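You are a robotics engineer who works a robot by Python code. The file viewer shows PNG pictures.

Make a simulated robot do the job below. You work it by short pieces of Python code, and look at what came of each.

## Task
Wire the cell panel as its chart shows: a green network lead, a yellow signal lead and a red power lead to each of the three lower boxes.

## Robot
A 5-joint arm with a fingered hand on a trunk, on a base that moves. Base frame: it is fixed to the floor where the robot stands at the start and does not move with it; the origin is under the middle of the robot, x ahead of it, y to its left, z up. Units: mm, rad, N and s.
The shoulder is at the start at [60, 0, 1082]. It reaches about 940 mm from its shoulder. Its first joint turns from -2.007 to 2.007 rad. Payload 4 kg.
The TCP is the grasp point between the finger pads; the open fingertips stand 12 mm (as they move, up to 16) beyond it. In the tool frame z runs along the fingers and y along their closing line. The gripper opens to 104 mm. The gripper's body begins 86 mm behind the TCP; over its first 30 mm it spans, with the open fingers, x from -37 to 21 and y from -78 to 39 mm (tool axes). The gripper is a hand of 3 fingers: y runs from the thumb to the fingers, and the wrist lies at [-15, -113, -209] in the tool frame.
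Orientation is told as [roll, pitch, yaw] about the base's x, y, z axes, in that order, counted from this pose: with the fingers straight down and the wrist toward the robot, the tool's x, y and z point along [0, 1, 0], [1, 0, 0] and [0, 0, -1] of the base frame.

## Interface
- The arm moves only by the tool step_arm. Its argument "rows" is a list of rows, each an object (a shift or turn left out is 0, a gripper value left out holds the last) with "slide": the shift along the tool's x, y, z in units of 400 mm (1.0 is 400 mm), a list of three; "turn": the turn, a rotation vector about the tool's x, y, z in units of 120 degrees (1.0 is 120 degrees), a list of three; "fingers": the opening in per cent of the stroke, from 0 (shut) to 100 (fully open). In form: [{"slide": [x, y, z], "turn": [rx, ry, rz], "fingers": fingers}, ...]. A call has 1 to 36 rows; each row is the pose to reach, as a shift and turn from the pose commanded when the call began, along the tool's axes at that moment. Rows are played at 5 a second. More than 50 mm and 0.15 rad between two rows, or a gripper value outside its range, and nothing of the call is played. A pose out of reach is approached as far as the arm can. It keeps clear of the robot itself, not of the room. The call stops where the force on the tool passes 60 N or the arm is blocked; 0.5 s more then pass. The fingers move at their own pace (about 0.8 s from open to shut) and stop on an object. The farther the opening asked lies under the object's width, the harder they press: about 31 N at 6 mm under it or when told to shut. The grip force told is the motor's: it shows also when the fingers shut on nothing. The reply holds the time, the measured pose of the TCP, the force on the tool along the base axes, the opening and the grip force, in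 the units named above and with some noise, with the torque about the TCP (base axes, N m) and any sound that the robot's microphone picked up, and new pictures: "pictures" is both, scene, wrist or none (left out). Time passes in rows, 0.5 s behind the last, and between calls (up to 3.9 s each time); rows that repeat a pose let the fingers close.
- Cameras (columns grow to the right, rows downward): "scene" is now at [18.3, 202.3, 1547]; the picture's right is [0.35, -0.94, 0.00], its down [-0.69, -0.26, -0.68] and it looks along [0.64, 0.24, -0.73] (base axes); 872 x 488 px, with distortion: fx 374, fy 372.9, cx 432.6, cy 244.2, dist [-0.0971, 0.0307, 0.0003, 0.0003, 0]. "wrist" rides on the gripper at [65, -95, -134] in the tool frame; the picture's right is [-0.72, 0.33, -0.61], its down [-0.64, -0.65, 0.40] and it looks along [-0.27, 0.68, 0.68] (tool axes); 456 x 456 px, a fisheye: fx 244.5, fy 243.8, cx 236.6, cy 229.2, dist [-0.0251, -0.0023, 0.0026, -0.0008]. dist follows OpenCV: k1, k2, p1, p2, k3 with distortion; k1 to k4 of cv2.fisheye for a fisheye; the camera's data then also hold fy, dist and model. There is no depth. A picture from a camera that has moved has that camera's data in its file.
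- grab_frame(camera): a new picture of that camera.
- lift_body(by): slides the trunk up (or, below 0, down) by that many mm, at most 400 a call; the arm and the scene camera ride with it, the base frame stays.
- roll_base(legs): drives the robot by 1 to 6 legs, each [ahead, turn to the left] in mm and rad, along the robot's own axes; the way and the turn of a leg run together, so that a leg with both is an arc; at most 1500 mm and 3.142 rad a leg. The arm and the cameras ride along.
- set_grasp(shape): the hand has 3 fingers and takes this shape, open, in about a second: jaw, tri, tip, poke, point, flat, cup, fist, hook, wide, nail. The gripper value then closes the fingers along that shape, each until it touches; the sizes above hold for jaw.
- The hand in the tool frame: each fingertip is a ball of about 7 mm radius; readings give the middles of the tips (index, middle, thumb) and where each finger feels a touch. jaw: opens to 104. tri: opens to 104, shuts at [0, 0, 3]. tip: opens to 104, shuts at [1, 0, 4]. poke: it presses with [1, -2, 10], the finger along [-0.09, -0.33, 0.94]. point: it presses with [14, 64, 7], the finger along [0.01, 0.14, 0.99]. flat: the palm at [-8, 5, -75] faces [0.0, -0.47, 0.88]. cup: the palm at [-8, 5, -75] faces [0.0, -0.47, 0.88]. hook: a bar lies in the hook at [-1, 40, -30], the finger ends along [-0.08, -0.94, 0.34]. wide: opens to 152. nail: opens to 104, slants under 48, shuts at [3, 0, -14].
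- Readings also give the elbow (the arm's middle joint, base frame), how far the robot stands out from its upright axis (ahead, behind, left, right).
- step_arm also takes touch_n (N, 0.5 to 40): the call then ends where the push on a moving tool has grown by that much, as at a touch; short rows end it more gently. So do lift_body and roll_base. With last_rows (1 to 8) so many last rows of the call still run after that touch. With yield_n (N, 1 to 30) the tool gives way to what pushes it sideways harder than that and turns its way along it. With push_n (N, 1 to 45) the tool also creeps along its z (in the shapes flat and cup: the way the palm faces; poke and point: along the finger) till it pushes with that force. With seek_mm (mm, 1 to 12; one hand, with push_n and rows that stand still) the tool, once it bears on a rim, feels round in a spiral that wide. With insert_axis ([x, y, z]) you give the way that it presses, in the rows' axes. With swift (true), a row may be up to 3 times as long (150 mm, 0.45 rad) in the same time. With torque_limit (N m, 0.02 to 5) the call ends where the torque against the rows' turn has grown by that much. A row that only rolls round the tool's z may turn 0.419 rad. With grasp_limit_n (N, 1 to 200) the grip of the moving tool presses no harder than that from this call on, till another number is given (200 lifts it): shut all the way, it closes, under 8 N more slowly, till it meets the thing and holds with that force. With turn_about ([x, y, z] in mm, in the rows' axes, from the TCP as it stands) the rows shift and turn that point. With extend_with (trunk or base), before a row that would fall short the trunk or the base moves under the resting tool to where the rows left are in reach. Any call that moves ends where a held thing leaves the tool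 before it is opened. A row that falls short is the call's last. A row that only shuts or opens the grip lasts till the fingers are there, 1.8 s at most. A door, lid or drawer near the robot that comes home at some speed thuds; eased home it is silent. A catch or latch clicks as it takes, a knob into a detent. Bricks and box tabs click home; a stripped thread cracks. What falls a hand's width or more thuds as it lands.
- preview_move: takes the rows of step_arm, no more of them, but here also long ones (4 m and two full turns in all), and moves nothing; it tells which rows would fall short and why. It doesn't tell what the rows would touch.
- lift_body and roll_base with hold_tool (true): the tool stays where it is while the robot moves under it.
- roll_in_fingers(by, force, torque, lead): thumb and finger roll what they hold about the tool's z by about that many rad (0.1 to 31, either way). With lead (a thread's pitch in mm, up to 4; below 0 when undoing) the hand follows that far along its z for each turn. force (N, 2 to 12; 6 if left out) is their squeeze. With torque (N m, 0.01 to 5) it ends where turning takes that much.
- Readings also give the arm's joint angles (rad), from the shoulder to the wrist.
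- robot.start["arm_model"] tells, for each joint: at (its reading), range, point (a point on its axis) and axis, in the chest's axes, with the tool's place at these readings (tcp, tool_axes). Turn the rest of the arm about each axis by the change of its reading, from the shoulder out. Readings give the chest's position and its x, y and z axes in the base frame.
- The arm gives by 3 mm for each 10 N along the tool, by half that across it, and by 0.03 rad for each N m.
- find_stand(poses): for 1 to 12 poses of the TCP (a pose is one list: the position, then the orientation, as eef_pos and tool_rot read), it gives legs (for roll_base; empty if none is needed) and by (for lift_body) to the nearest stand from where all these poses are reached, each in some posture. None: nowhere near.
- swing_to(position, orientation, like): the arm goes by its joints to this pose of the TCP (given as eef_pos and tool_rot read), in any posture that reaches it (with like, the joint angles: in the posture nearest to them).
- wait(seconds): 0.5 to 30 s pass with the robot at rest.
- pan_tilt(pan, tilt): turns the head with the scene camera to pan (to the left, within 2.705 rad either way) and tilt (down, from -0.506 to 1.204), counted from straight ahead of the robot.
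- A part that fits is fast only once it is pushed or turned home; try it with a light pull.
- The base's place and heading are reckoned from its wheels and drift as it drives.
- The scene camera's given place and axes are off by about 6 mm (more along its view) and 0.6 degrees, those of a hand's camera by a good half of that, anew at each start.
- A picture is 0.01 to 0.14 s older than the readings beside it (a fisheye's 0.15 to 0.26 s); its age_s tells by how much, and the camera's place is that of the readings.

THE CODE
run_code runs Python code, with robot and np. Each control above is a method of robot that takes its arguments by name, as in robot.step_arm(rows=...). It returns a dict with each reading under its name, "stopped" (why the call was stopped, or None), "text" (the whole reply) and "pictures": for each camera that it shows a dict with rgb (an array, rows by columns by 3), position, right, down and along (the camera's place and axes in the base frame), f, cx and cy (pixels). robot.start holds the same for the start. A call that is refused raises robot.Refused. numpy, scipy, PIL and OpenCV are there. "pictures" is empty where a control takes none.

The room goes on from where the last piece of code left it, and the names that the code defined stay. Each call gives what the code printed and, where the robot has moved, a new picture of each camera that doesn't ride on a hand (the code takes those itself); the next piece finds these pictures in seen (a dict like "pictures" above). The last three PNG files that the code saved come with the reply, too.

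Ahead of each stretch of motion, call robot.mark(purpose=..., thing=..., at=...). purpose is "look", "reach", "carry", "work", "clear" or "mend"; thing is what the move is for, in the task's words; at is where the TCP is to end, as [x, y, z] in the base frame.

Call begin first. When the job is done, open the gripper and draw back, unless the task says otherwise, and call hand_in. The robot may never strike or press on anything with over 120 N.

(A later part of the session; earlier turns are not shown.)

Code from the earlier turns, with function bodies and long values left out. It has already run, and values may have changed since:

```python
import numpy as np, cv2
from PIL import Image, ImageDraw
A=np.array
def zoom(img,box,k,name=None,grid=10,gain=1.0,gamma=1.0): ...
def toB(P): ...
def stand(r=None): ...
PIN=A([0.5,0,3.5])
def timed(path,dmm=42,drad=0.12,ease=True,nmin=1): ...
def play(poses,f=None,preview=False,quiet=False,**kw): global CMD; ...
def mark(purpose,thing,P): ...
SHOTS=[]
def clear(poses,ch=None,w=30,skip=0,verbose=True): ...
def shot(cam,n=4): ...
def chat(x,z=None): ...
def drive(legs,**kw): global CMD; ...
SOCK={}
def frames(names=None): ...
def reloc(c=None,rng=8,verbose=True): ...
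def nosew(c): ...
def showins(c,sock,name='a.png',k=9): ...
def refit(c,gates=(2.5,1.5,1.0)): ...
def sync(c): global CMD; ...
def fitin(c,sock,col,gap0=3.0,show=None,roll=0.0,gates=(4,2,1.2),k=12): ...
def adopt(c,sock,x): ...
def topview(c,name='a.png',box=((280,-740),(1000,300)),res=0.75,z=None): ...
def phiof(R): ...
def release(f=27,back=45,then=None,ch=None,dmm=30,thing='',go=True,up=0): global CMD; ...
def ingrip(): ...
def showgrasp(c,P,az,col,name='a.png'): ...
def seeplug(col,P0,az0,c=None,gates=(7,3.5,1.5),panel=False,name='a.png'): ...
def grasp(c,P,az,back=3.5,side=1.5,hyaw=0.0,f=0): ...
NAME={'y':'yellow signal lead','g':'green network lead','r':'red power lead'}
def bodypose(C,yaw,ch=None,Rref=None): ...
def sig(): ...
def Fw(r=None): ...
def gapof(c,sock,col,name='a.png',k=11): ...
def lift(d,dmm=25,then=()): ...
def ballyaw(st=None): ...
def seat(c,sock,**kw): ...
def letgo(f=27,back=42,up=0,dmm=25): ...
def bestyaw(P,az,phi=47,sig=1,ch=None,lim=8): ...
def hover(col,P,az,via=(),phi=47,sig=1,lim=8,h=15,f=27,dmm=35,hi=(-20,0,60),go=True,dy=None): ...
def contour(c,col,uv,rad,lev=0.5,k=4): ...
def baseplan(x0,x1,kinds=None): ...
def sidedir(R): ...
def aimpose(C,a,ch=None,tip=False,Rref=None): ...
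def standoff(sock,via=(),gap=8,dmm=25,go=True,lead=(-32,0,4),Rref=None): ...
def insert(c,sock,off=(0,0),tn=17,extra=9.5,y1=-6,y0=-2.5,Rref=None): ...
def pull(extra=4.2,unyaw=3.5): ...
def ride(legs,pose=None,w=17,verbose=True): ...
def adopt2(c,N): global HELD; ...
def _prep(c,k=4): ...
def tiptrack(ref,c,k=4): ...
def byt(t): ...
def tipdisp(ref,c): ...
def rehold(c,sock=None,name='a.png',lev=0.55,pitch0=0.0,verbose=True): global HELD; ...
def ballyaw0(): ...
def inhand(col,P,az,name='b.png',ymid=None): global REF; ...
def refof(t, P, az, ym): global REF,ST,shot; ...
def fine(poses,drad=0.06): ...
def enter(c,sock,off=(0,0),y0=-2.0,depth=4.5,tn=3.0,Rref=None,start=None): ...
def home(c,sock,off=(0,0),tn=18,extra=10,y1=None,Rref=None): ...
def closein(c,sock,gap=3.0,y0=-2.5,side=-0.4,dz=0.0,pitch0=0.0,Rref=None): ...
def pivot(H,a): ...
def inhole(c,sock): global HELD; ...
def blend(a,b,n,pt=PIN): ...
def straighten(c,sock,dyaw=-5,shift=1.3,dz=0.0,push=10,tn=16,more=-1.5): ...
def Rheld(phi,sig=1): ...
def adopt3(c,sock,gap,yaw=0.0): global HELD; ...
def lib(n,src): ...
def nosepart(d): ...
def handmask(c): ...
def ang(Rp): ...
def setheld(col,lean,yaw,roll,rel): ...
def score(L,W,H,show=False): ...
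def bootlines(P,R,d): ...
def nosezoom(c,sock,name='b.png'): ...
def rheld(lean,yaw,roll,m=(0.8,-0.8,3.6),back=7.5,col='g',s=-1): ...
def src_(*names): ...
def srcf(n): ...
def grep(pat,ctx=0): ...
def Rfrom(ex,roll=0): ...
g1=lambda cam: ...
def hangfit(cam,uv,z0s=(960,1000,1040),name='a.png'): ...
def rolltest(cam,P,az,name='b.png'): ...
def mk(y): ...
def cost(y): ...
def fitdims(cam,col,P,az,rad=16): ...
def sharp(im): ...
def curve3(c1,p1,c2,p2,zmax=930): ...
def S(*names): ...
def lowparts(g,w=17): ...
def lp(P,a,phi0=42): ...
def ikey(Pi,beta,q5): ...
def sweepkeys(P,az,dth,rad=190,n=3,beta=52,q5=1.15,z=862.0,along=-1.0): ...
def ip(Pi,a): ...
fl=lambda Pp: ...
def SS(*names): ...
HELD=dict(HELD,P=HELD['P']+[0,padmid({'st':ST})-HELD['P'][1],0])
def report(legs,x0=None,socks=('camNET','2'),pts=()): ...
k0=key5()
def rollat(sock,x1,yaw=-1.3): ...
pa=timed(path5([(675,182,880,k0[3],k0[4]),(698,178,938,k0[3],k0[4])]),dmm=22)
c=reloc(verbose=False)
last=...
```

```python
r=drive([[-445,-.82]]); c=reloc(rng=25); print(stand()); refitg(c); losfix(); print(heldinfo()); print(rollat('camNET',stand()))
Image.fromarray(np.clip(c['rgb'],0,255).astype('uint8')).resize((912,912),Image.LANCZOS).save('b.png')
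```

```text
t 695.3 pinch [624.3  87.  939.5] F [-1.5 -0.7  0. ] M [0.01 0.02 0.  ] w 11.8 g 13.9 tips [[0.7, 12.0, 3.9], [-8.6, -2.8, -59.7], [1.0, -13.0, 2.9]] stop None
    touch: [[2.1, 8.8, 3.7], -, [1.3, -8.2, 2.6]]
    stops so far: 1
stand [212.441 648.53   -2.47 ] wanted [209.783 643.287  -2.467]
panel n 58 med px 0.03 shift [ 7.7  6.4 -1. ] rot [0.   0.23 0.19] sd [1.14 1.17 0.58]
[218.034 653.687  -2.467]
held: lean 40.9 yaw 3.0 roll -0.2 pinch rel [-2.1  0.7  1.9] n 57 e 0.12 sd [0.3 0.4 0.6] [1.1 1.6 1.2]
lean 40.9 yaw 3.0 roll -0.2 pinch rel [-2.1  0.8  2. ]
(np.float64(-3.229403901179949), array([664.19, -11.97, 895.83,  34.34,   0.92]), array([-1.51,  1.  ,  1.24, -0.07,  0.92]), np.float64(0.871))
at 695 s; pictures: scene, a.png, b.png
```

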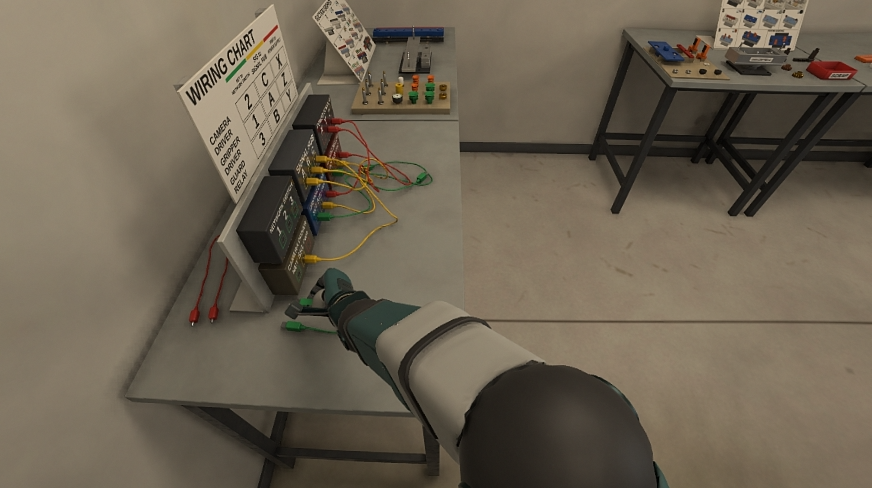

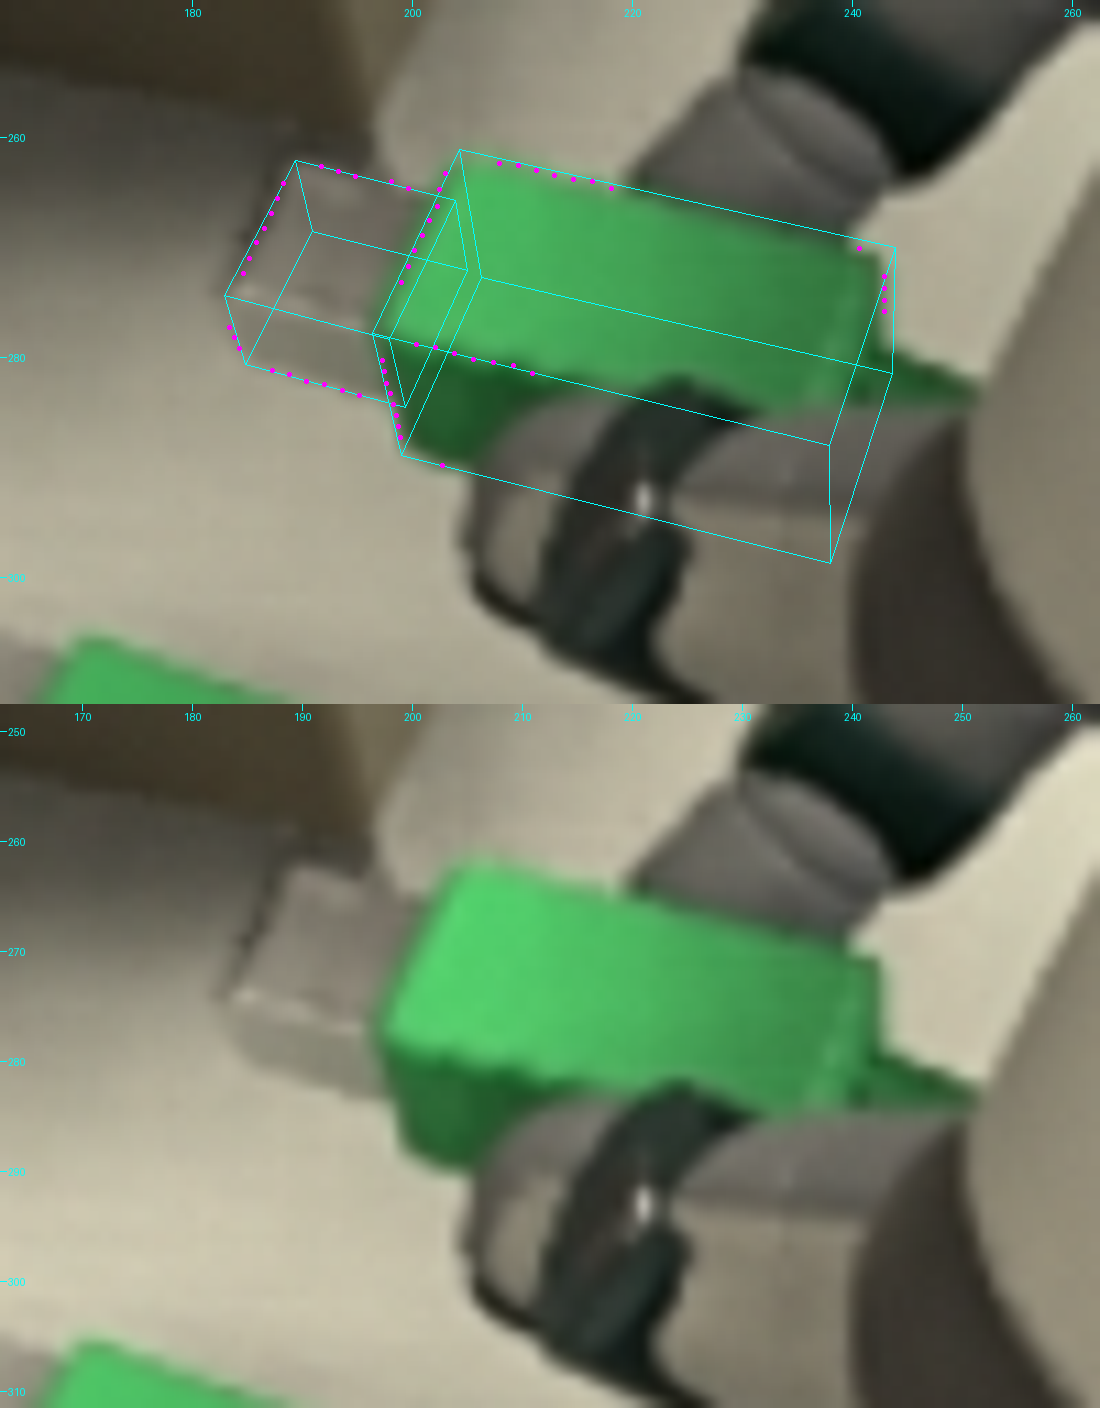

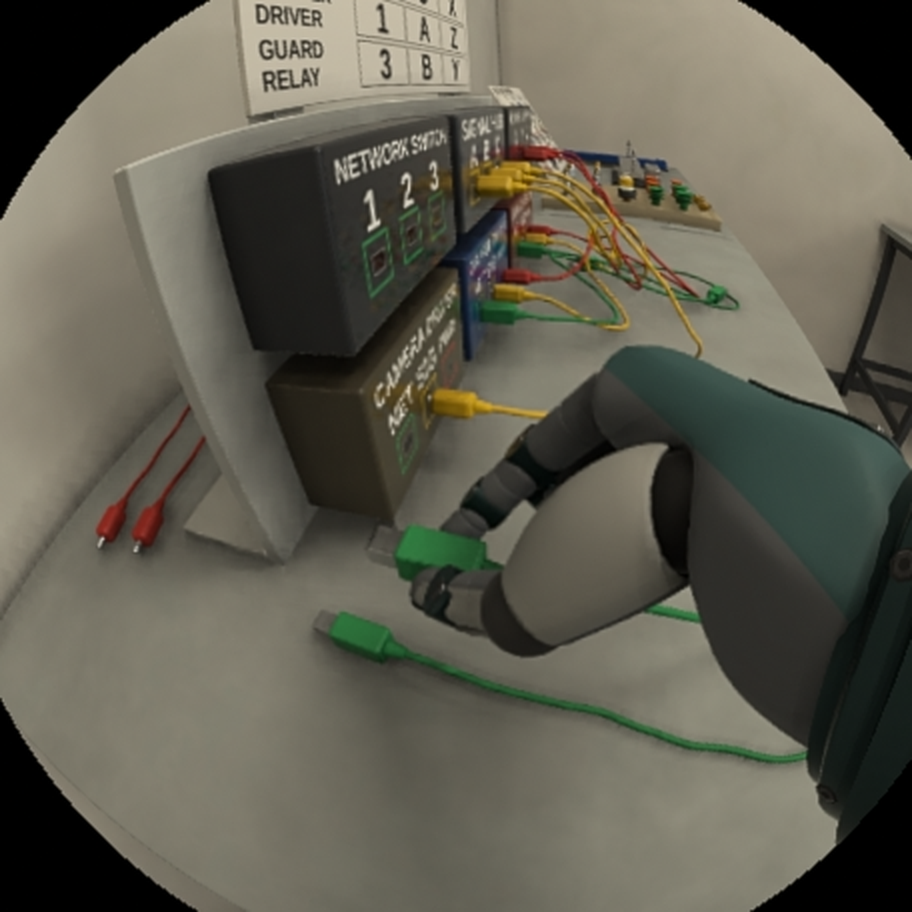

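```python
pa=tosock('camNET',[],gap=6,yaw=-1.3,lead=(-26,6,4),dmm=24,go=False)
mark('carry',NAME['g'],pa[-1][0]); r=play(pa+pa[-1:],f=0); c=reloc(); refitg(c,'camNET'); losfix(); n,Rp=nosew(c); print((n-SOCK['camNET']).round(2),ang(Rp))
```

```text
clear {'table': (37.6, 7, 1), 'boxes': (22.4, 7, 1)} qmargin 0.40 reach 0.861
8 rows; roll -4.4 [656.19 -11.93 895.8   33.37   0.91]
t 697.2 pinch [655.3 -12.1 896.9] F [1.3 0.3 0.4] M [ 0.01 -0.01  0.01] w 11.8 g 14.0 tips [[0.7, 12.0, 3.9], [-8.6, -2.8, -59.7], [1.0, -13.0, 2.9]] stop None
    touch: [[0.5, 8.0, 4.4], -, [1.0, -7.5, 1.8]]
    joints allow a turn about the tool's z of: [0.0, 0.0]
    stops so far: 1
    err to aim [-0.9 -0.2  1.1] [0.15 0.31 0.03]
panel n 127 med px 0.04 shift [-3.4 -3.   0.6] rot [-0.47  0.3  -0.03] sd [0.24 0.18 0.16]
held: lean 44.2 yaw 1.7 roll 0.0 pinch rel [-2.5  1.   2.3] n 54 e 0.13 sd [0.3 0.4 0.6] [1.1 1.8 1.3]
nose - socket [-9.98 -3.54 -2.23] yaw -2.8 pitch -3.6 roll -4.9
[-10.08  -3.25  -1.86] [-2.8 -3.6 -4.9]
at 697 s; pictures: scene, a.png
```

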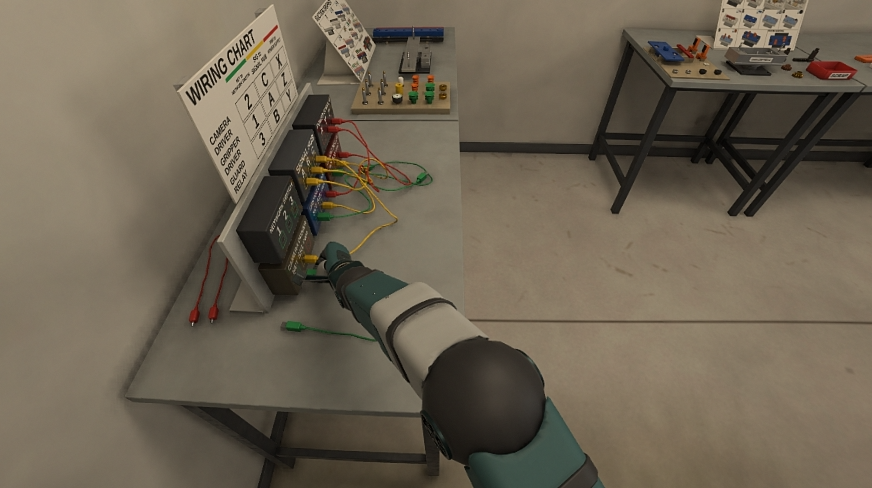

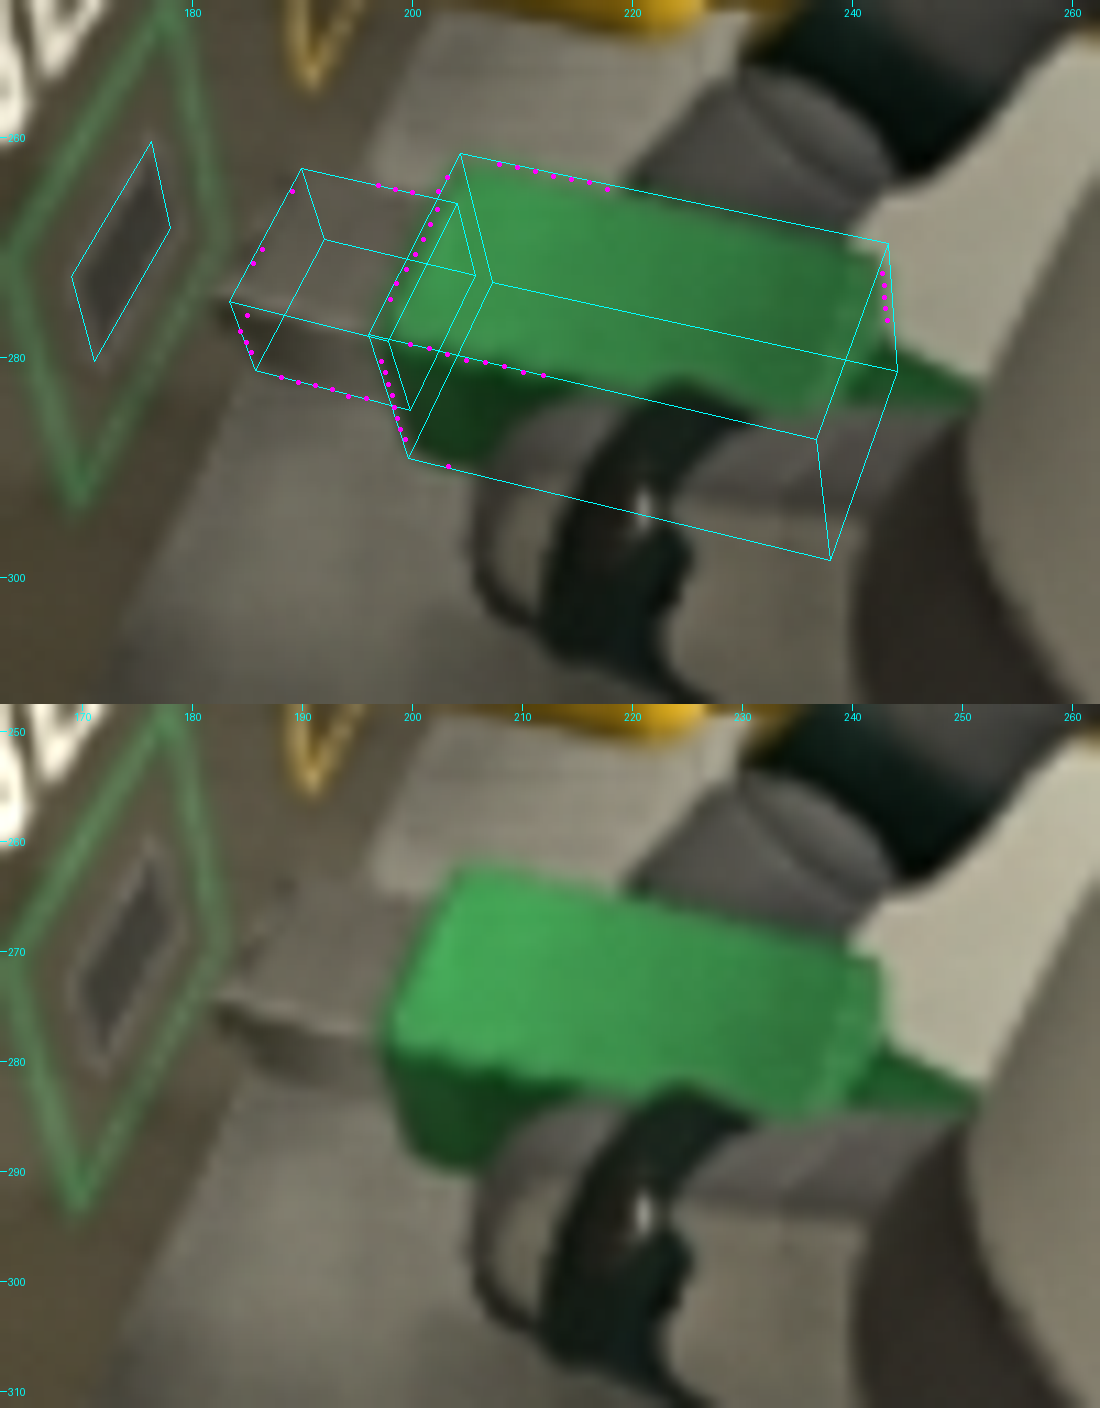

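```python
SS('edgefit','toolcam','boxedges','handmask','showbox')
H0=dict(HELD)
def tryaim(H,sock,x1=None):
    global HELD
    Hs=HELD; HELD=H; ch=None if x1 is None else chat(x1)
    out=[[round(float(np.degrees(aim2(SOCK[sock],y,p,ch=ch)[2])),1) for p in (-3,0,3)] for y in (-1.3,0,1.5)]; HELD=Hs; return out
print(tryaim(HELD,'camNET'))
```

```text
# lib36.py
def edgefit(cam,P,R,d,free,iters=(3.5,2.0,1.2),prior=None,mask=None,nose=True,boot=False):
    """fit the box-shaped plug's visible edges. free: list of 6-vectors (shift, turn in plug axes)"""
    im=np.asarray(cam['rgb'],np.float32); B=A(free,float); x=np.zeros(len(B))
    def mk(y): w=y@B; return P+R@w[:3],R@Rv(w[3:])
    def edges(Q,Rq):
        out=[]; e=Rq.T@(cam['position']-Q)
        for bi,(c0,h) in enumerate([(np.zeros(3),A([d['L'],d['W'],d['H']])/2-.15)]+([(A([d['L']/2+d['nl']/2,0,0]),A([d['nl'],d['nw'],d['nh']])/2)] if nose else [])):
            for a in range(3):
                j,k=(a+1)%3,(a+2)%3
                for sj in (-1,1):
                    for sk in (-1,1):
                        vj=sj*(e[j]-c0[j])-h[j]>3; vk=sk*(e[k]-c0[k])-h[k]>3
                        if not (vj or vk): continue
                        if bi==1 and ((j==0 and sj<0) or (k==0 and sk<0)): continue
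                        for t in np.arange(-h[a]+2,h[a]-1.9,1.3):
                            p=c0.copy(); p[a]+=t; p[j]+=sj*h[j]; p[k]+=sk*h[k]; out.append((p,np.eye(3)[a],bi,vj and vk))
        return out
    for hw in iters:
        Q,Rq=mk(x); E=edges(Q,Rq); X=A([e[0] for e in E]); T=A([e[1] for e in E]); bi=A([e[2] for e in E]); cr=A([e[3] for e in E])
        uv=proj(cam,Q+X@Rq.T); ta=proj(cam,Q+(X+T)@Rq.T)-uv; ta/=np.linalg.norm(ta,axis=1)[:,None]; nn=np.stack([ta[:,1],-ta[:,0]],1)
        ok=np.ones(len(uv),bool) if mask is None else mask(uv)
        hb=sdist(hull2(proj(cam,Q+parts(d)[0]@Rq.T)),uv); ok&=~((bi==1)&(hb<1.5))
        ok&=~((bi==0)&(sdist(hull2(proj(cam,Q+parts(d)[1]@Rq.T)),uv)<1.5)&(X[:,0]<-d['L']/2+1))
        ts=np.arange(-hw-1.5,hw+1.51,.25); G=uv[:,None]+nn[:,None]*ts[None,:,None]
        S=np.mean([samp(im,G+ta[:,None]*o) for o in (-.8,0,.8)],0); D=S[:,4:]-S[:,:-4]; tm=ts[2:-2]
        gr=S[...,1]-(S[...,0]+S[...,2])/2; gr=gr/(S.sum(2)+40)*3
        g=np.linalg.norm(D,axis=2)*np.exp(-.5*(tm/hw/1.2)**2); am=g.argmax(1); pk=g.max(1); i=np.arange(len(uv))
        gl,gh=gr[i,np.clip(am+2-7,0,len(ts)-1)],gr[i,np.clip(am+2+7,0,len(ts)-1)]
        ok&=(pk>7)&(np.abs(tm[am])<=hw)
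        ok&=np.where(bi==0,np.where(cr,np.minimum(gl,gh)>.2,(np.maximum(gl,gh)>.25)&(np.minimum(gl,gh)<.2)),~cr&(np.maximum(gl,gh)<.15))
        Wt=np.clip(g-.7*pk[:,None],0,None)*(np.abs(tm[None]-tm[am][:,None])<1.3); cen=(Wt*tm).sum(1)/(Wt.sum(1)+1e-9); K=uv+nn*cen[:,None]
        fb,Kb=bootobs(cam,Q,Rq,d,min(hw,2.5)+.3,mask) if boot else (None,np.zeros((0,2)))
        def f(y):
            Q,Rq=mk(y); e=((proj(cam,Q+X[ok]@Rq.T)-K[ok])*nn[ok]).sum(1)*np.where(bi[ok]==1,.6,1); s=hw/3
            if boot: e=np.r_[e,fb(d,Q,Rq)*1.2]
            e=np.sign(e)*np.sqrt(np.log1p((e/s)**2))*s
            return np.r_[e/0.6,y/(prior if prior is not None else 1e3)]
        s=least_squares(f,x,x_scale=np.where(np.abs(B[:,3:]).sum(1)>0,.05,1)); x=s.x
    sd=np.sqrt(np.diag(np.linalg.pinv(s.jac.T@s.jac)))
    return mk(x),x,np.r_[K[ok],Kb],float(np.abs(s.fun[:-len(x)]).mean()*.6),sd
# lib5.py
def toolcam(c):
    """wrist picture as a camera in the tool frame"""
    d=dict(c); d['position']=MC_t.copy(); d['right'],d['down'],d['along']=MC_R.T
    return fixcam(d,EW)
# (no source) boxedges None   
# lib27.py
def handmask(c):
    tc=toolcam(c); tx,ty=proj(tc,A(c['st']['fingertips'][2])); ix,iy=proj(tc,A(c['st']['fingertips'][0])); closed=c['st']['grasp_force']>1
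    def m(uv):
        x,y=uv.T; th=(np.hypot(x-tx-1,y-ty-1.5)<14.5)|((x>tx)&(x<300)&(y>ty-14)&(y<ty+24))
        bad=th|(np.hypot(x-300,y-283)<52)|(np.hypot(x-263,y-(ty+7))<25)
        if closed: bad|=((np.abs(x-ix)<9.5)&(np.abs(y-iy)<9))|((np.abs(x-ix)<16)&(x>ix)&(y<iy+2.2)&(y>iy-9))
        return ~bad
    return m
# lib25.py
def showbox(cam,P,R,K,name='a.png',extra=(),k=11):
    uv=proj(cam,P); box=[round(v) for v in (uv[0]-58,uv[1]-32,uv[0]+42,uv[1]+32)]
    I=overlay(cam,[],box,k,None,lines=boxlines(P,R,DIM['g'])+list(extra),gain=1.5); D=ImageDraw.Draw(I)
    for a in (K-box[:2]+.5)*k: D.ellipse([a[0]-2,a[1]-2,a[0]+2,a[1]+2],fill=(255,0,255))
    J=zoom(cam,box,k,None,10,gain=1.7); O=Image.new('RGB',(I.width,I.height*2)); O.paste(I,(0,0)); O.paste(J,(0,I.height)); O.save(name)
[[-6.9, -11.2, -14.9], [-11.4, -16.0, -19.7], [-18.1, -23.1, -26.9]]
at 697 s; pictures: none, as the robot has not moved
```

```python
lib(71,'''
def Rheld(lean,yaw,roll):
    R0=Rgrasp(0,np.radians(lean),1).T
    def f(x):
        Rt=R0@Rv(x); return [np.degrees(np.arctan2(Rt[2,0],Rt[0,0]))-lean,np.degrees(np.arcsin(-Rt[1,0]))-yaw,np.degrees(np.arcsin(-Rt[1,2]))-roll]
    return R0@Rv(least_squares(f,np.zeros(3)).x)
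def fixg(c,lean,yaw,roll,sock=None,name='a.png'):
    """green plug in the hand with its turn given; only its place is fitted"""
    global HELD
    tc=toolcam(c); Rt=Rheld(lean,yaw,roll)
    (Q,Rq),x,K,e,sd=edgefit(tc,HELD['P'],Rt,DIM['g'],E6[:3],iters=(2,1.2,1),prior=A([2,.8,.8]),mask=handmask(c))
    HELD=dict(HELD,P=Q,R=Rq,by=yaw); losfix(); print(heldinfo(),'n %d e %.3f'%(len(K),e))
    if sock:
        n,Rp=nosew(c); print('nose',(n-SOCK[sock]).round(2),ang(Rp))
def yawfor(sock,roll=0.0,pitch=0.0):
    return brentq(lambda y:np.degrees(aim2(SOCK[sock],y,pitch)[2])-roll,-9,2.0)
''')
for h in ((40.9,3,-.2),(44.2,1.7,0),(42.5,2.3,-.1)): fixg(c,*h,sock='camNET'); print('  yaw for roll -1: %.1f'%yawfor('camNET',-1))
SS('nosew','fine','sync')
```

```text
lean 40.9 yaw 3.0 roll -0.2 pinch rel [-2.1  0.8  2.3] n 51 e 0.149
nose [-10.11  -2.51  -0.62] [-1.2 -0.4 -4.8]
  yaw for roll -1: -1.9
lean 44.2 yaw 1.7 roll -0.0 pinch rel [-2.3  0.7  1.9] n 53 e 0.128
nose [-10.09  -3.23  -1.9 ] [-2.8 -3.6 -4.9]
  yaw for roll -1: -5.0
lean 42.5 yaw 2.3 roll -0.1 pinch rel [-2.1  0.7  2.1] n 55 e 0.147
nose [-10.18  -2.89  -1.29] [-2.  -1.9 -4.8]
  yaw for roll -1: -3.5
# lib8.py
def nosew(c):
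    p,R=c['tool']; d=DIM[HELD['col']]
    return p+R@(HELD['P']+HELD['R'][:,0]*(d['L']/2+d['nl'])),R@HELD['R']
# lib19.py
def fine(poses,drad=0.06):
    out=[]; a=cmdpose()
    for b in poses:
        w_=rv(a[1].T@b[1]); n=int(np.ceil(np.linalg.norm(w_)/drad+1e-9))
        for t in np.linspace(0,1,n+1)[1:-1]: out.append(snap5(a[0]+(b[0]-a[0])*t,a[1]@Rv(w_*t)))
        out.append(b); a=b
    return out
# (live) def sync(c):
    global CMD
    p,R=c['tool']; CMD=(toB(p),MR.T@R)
at 697 s; pictures: none, as the robot has not moved
```

```python
sync(c); S=SOCK['camNET']; poses=fine([aim2(S+[x,0,0],-3.3,0)[:2] for x in (-6,-3.2)]); mark('work',NAME['g'],poses[-1][0])
r=play(poses+poses[-1:],touch_n=4); c=reloc(); H1=dict(HELD); refitg(c,'camNET'); losfix(); Hf=dict(HELD); HELD=H1; fixg(c,42.5,2.3,-.1,'camNET')
```

```text
t 698.4 pinch [658.5 -14.1 895.9] F [-0.2 -0.4  0.1] M [ 0.02 -0.01  0.01] w 11.8 g 14.7 tips [[0.7, 12.0, 3.9], [-8.6, -2.8, -59.7], [1.0, -13.0, 2.9]] stop None
    touch: [[1.0, 8.2, 3.6], -, [0.9, -7.9, 3.0]]
    joints allow a turn about the tool's z of: [0.0, 0.0]
    stops so far: 1
    err to aim [-0.6 -3.1 -0.2] [ 0.15 -0.3  -0.25]
panel n 108 med px 0.06 shift [ 3.9  2.3 -0.5] rot [0.01 0.15 0.  ] sd [0.28 0.21 0.18]
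held: lean 45.7 yaw -0.3 roll -0.8 pinch rel [-2.4  0.7  2.4] n 50 e 0.16 sd [0.3 0.4 0.6] [1.1 1.3 1.3]
nose - socket [-0.78 -1.36 -1.22] yaw -6.3 pitch -3.2 roll -0.9
lean 42.5 yaw 2.3 roll -0.1 pinch rel [-2.2  0.7  2.2] n 43 e 0.168
nose [-0.74 -0.04  0.61] [-3.7 -0.  -1.6]
at 698 s; pictures: scene, a.png
```

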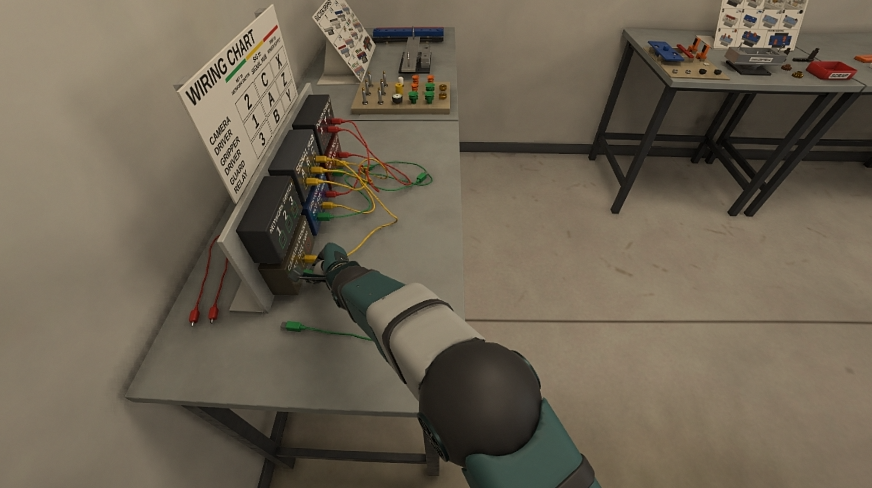

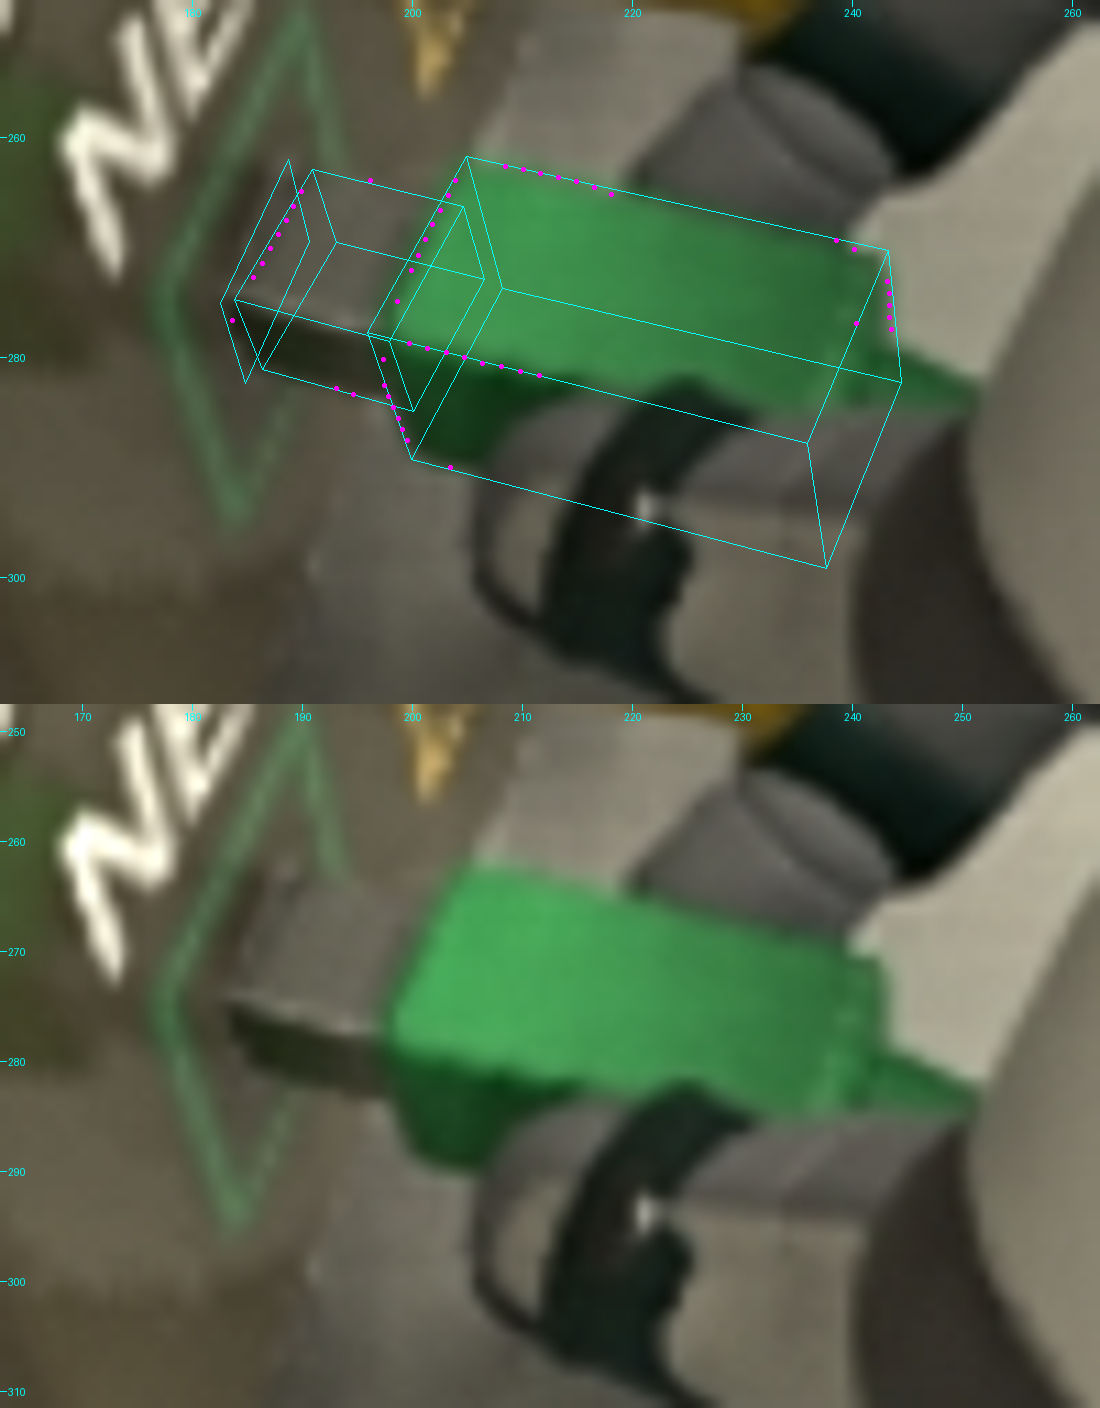

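```python
c=reloc(); fixg(c,43.5,1.4,-.3,'camNET'); n,Rp=nosew(c); dn=n-S
assert abs(dn[1])<1.5 and abs(dn[2])<1.5
snap=nudge(c,[(x,-dn[1]*.7+.05*x,-dn[2]*.7,0) for x in (0.6,1.8,3.0,4.2,5.4)],tn=3.0,hold=1)
c=reloc(); dn,an=fitin(c,'camNET',adopt=False)
```

```text
panel n 108 med px 0.06 shift [ 0.4 -0.   0.1] rot [0.02 0.16 0.  ] sd [0.28 0.21 0.18]
lean 43.5 yaw 1.4 roll -0.3 pinch rel [-2.2  0.7  2.2] n 45 e 0.162
nose [-0.77 -0.48  0.04] [-4.6 -1.  -1.4]
hand turns [ 0.1 -0.2  0.3]
t 699.8 pinch [664.4 -12.  896.8] F [ 0.6  0.3 -0.9] M [ 0.01  0.02 -0.02] w 11.2 g 20.8 tips [[1.2, 10.5, 5.0], [-8.6, -2.8, -59.7], [1.0, -13.0, 2.9]] stop stopped in row 4: the force on the tool changed by as much as was asked; the commanded pose now lies on the row's line, as far along as the tool got
    touch: [[0.7, 8.1, 3.9], -, [0.6, -8.4, 3.7]]
    joints allow a turn about the tool's z of: [0.0, 0.0]
    stops so far: 1
    stopped in row 4: the force on the tool changed by as much as was asked; the commanded pose now lies on the row's line, as far along as the tool got
    err to aim [-2.5 -1.7  0.1] [-0.15 -0.17 -0.07]
panel n 105 med px 0.05 shift [ 0.6 -1.1  0.2] rot [-0.09  0.12  0.04] sd [0.27 0.2  0.17]
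camNET nose [ 2.  0. -0.] gap 9.8 yaw,pitch,roll [ 0.3  2.4 -1. ] n 29 e 0.14 | lean 43.5 yaw 1.4 roll -0.3 pinch rel [-2.2  0.7  2.2]
at 700 s; pictures: scene, a.png
```

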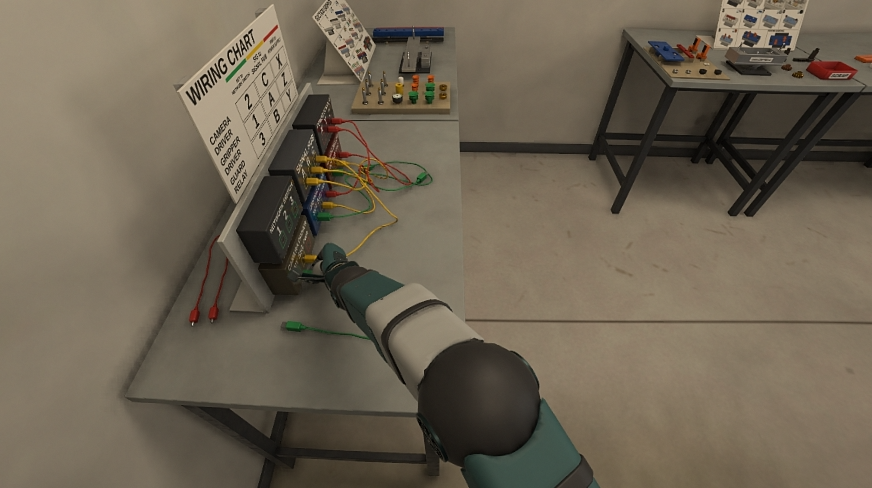

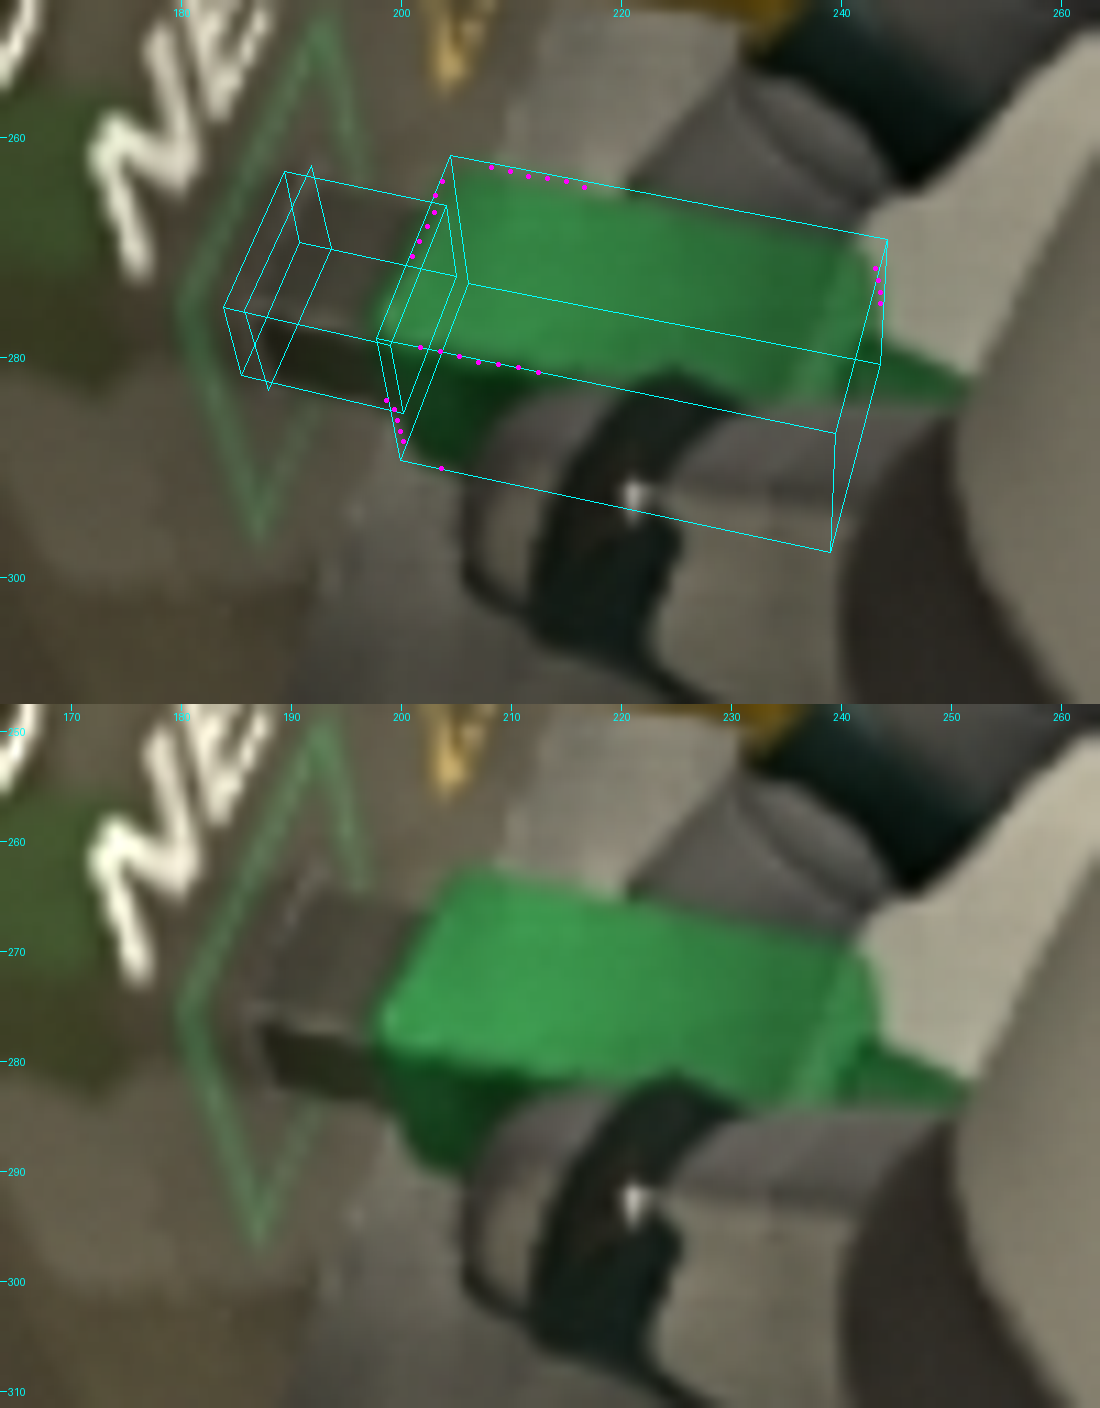

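```python
snap=nudge(c,[(x,.12*x,.03*x,0) for x in (1.2,2.6,4.0,5.4,6.6,7.6)],tn=7.0,hold=1)
c=reloc(); dn,an=fitin(c,'camNET',depth=6)
```

```text
hand turns [ 0.2 -0.2  0.4]
t 701.2 pinch [665.9 -12.2 898.1] F [-0.1 -0.6  0.9] M [-0.03 -0.08  0.03] w 9.7 g 29.7 tips [[0.6, 12.3, 4.0], [-8.6, -2.8, -59.7], [0.5, -11.9, 2.3]] stop stopped in row 5: the force on the tool changed by as much as was asked; the commanded pose now lies on the row's line, as far along as the tool got
    touch: [[0.8, 8.8, 3.9], -, [0.8, -8.5, 1.3]]
    joints allow a turn about the tool's z of: [0.0, 0.0]
    stops so far: 1
    stopped in row 5: the force on the tool changed by as much as was asked; the commanded pose now lies on the row's line, as far along as the tool got
    err to aim [-5.8 -1.9  1.5] [-0.11 -0.08 -0.39]
panel n 103 med px 0.06 shift [-0.8  0.7  0.2] rot [-0.1   0.12 -0.02] sd [0.27 0.21 0.17]
camNET nose [ 5.  -0.2  0.1] gap 6.8 yaw,pitch,roll [-1.8  1.4  1.2] n 19 e 0.12 | lean 41.1 yaw 4.0 roll -3.0 pinch rel [-4.8  1.7  3.2]
at 701 s; pictures: scene, a.png
```

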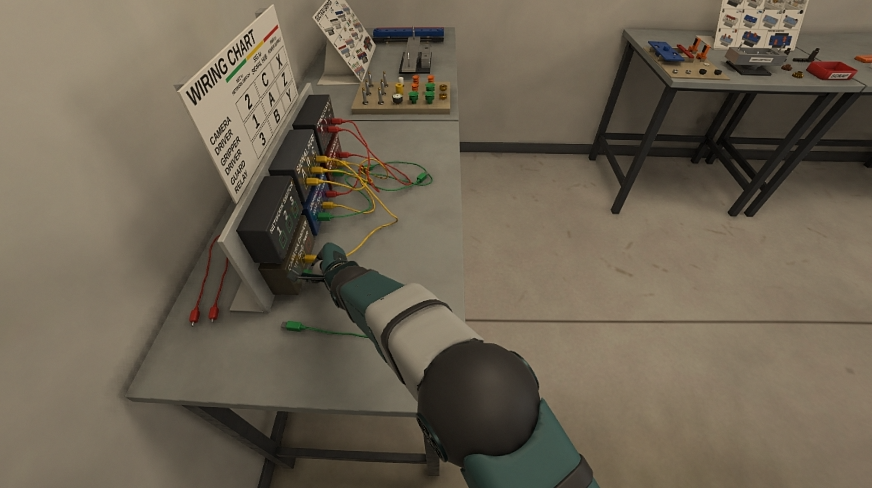

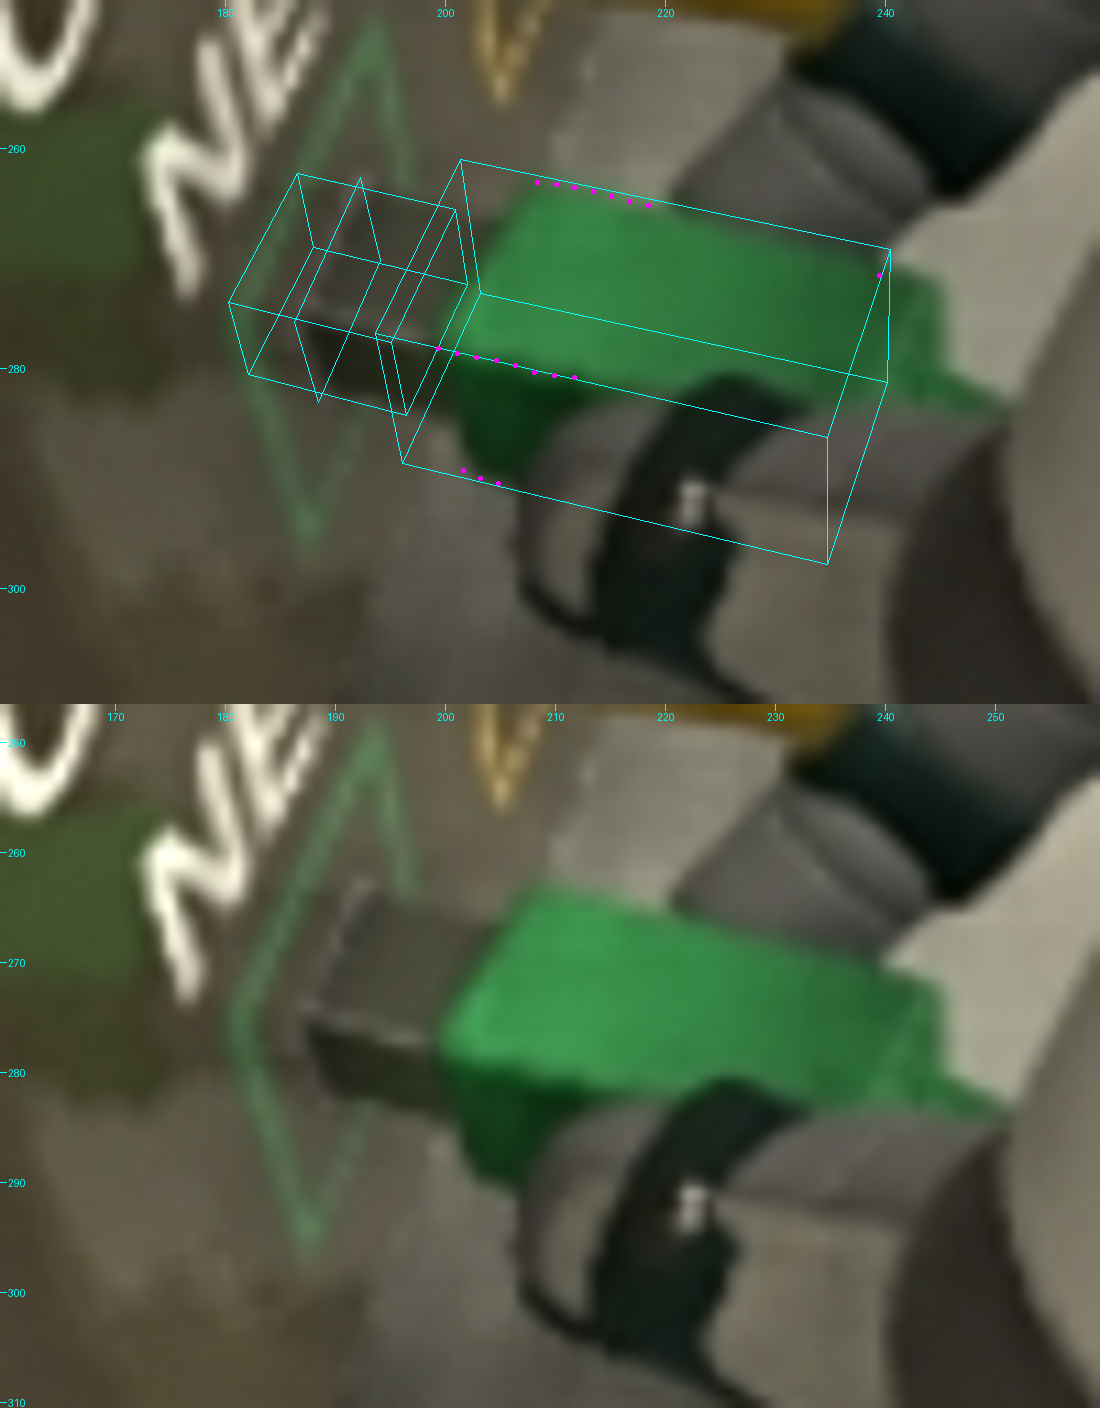

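```python
HELD=dict(HELD,R=Rheld(43,2,-.5)); HELD['P']=PIN-HELD['R']@A([-1.0,.7,2.2])
c=reloc(); refitg(c,'camNET'); losfix(); n,Rp=nosew(c); print((n-S).round(2),ang(Rp)); fitin(c,'camNET',depth=1,name='c.png',adopt=False)
cs=[shot('wrist') for _ in range(3)]; im=np.mean([x['rgb'] for x in cs],0); zoom(im,(176,252,216,292),26,'b.png',5,gain=2.4,gamma=.9)
```

```text
panel n 104 med px 0.06 shift [ 0.2  0.3 -0.1] rot [-0.09  0.11  0.01] sd [0.27 0.21 0.18]
held: lean 47.3 yaw -2.2 roll -3.2 pinch rel [-0.8  0.8  2.7] n 48 e 0.15 sd [0.3 0.5 0.6] [1.2 1.2 1.1]
nose - socket [ 0.35 -2.13 -2.41] yaw -8.1 pitch -4.6 roll 1.3
[ 0.47 -2.46 -2.87] [-8.2 -4.6  1.3]
camNET nose [-0.5  0.2 -0. ] gap 12.3 yaw,pitch,roll [-10.   -9.3   2.6] n 35 e 0.19 | lean 47.3 yaw -2.2 roll -3.2 pinch rel [-1.   1.1  3.2]
at 701 s; pictures: a.png, c.png, b.png
```

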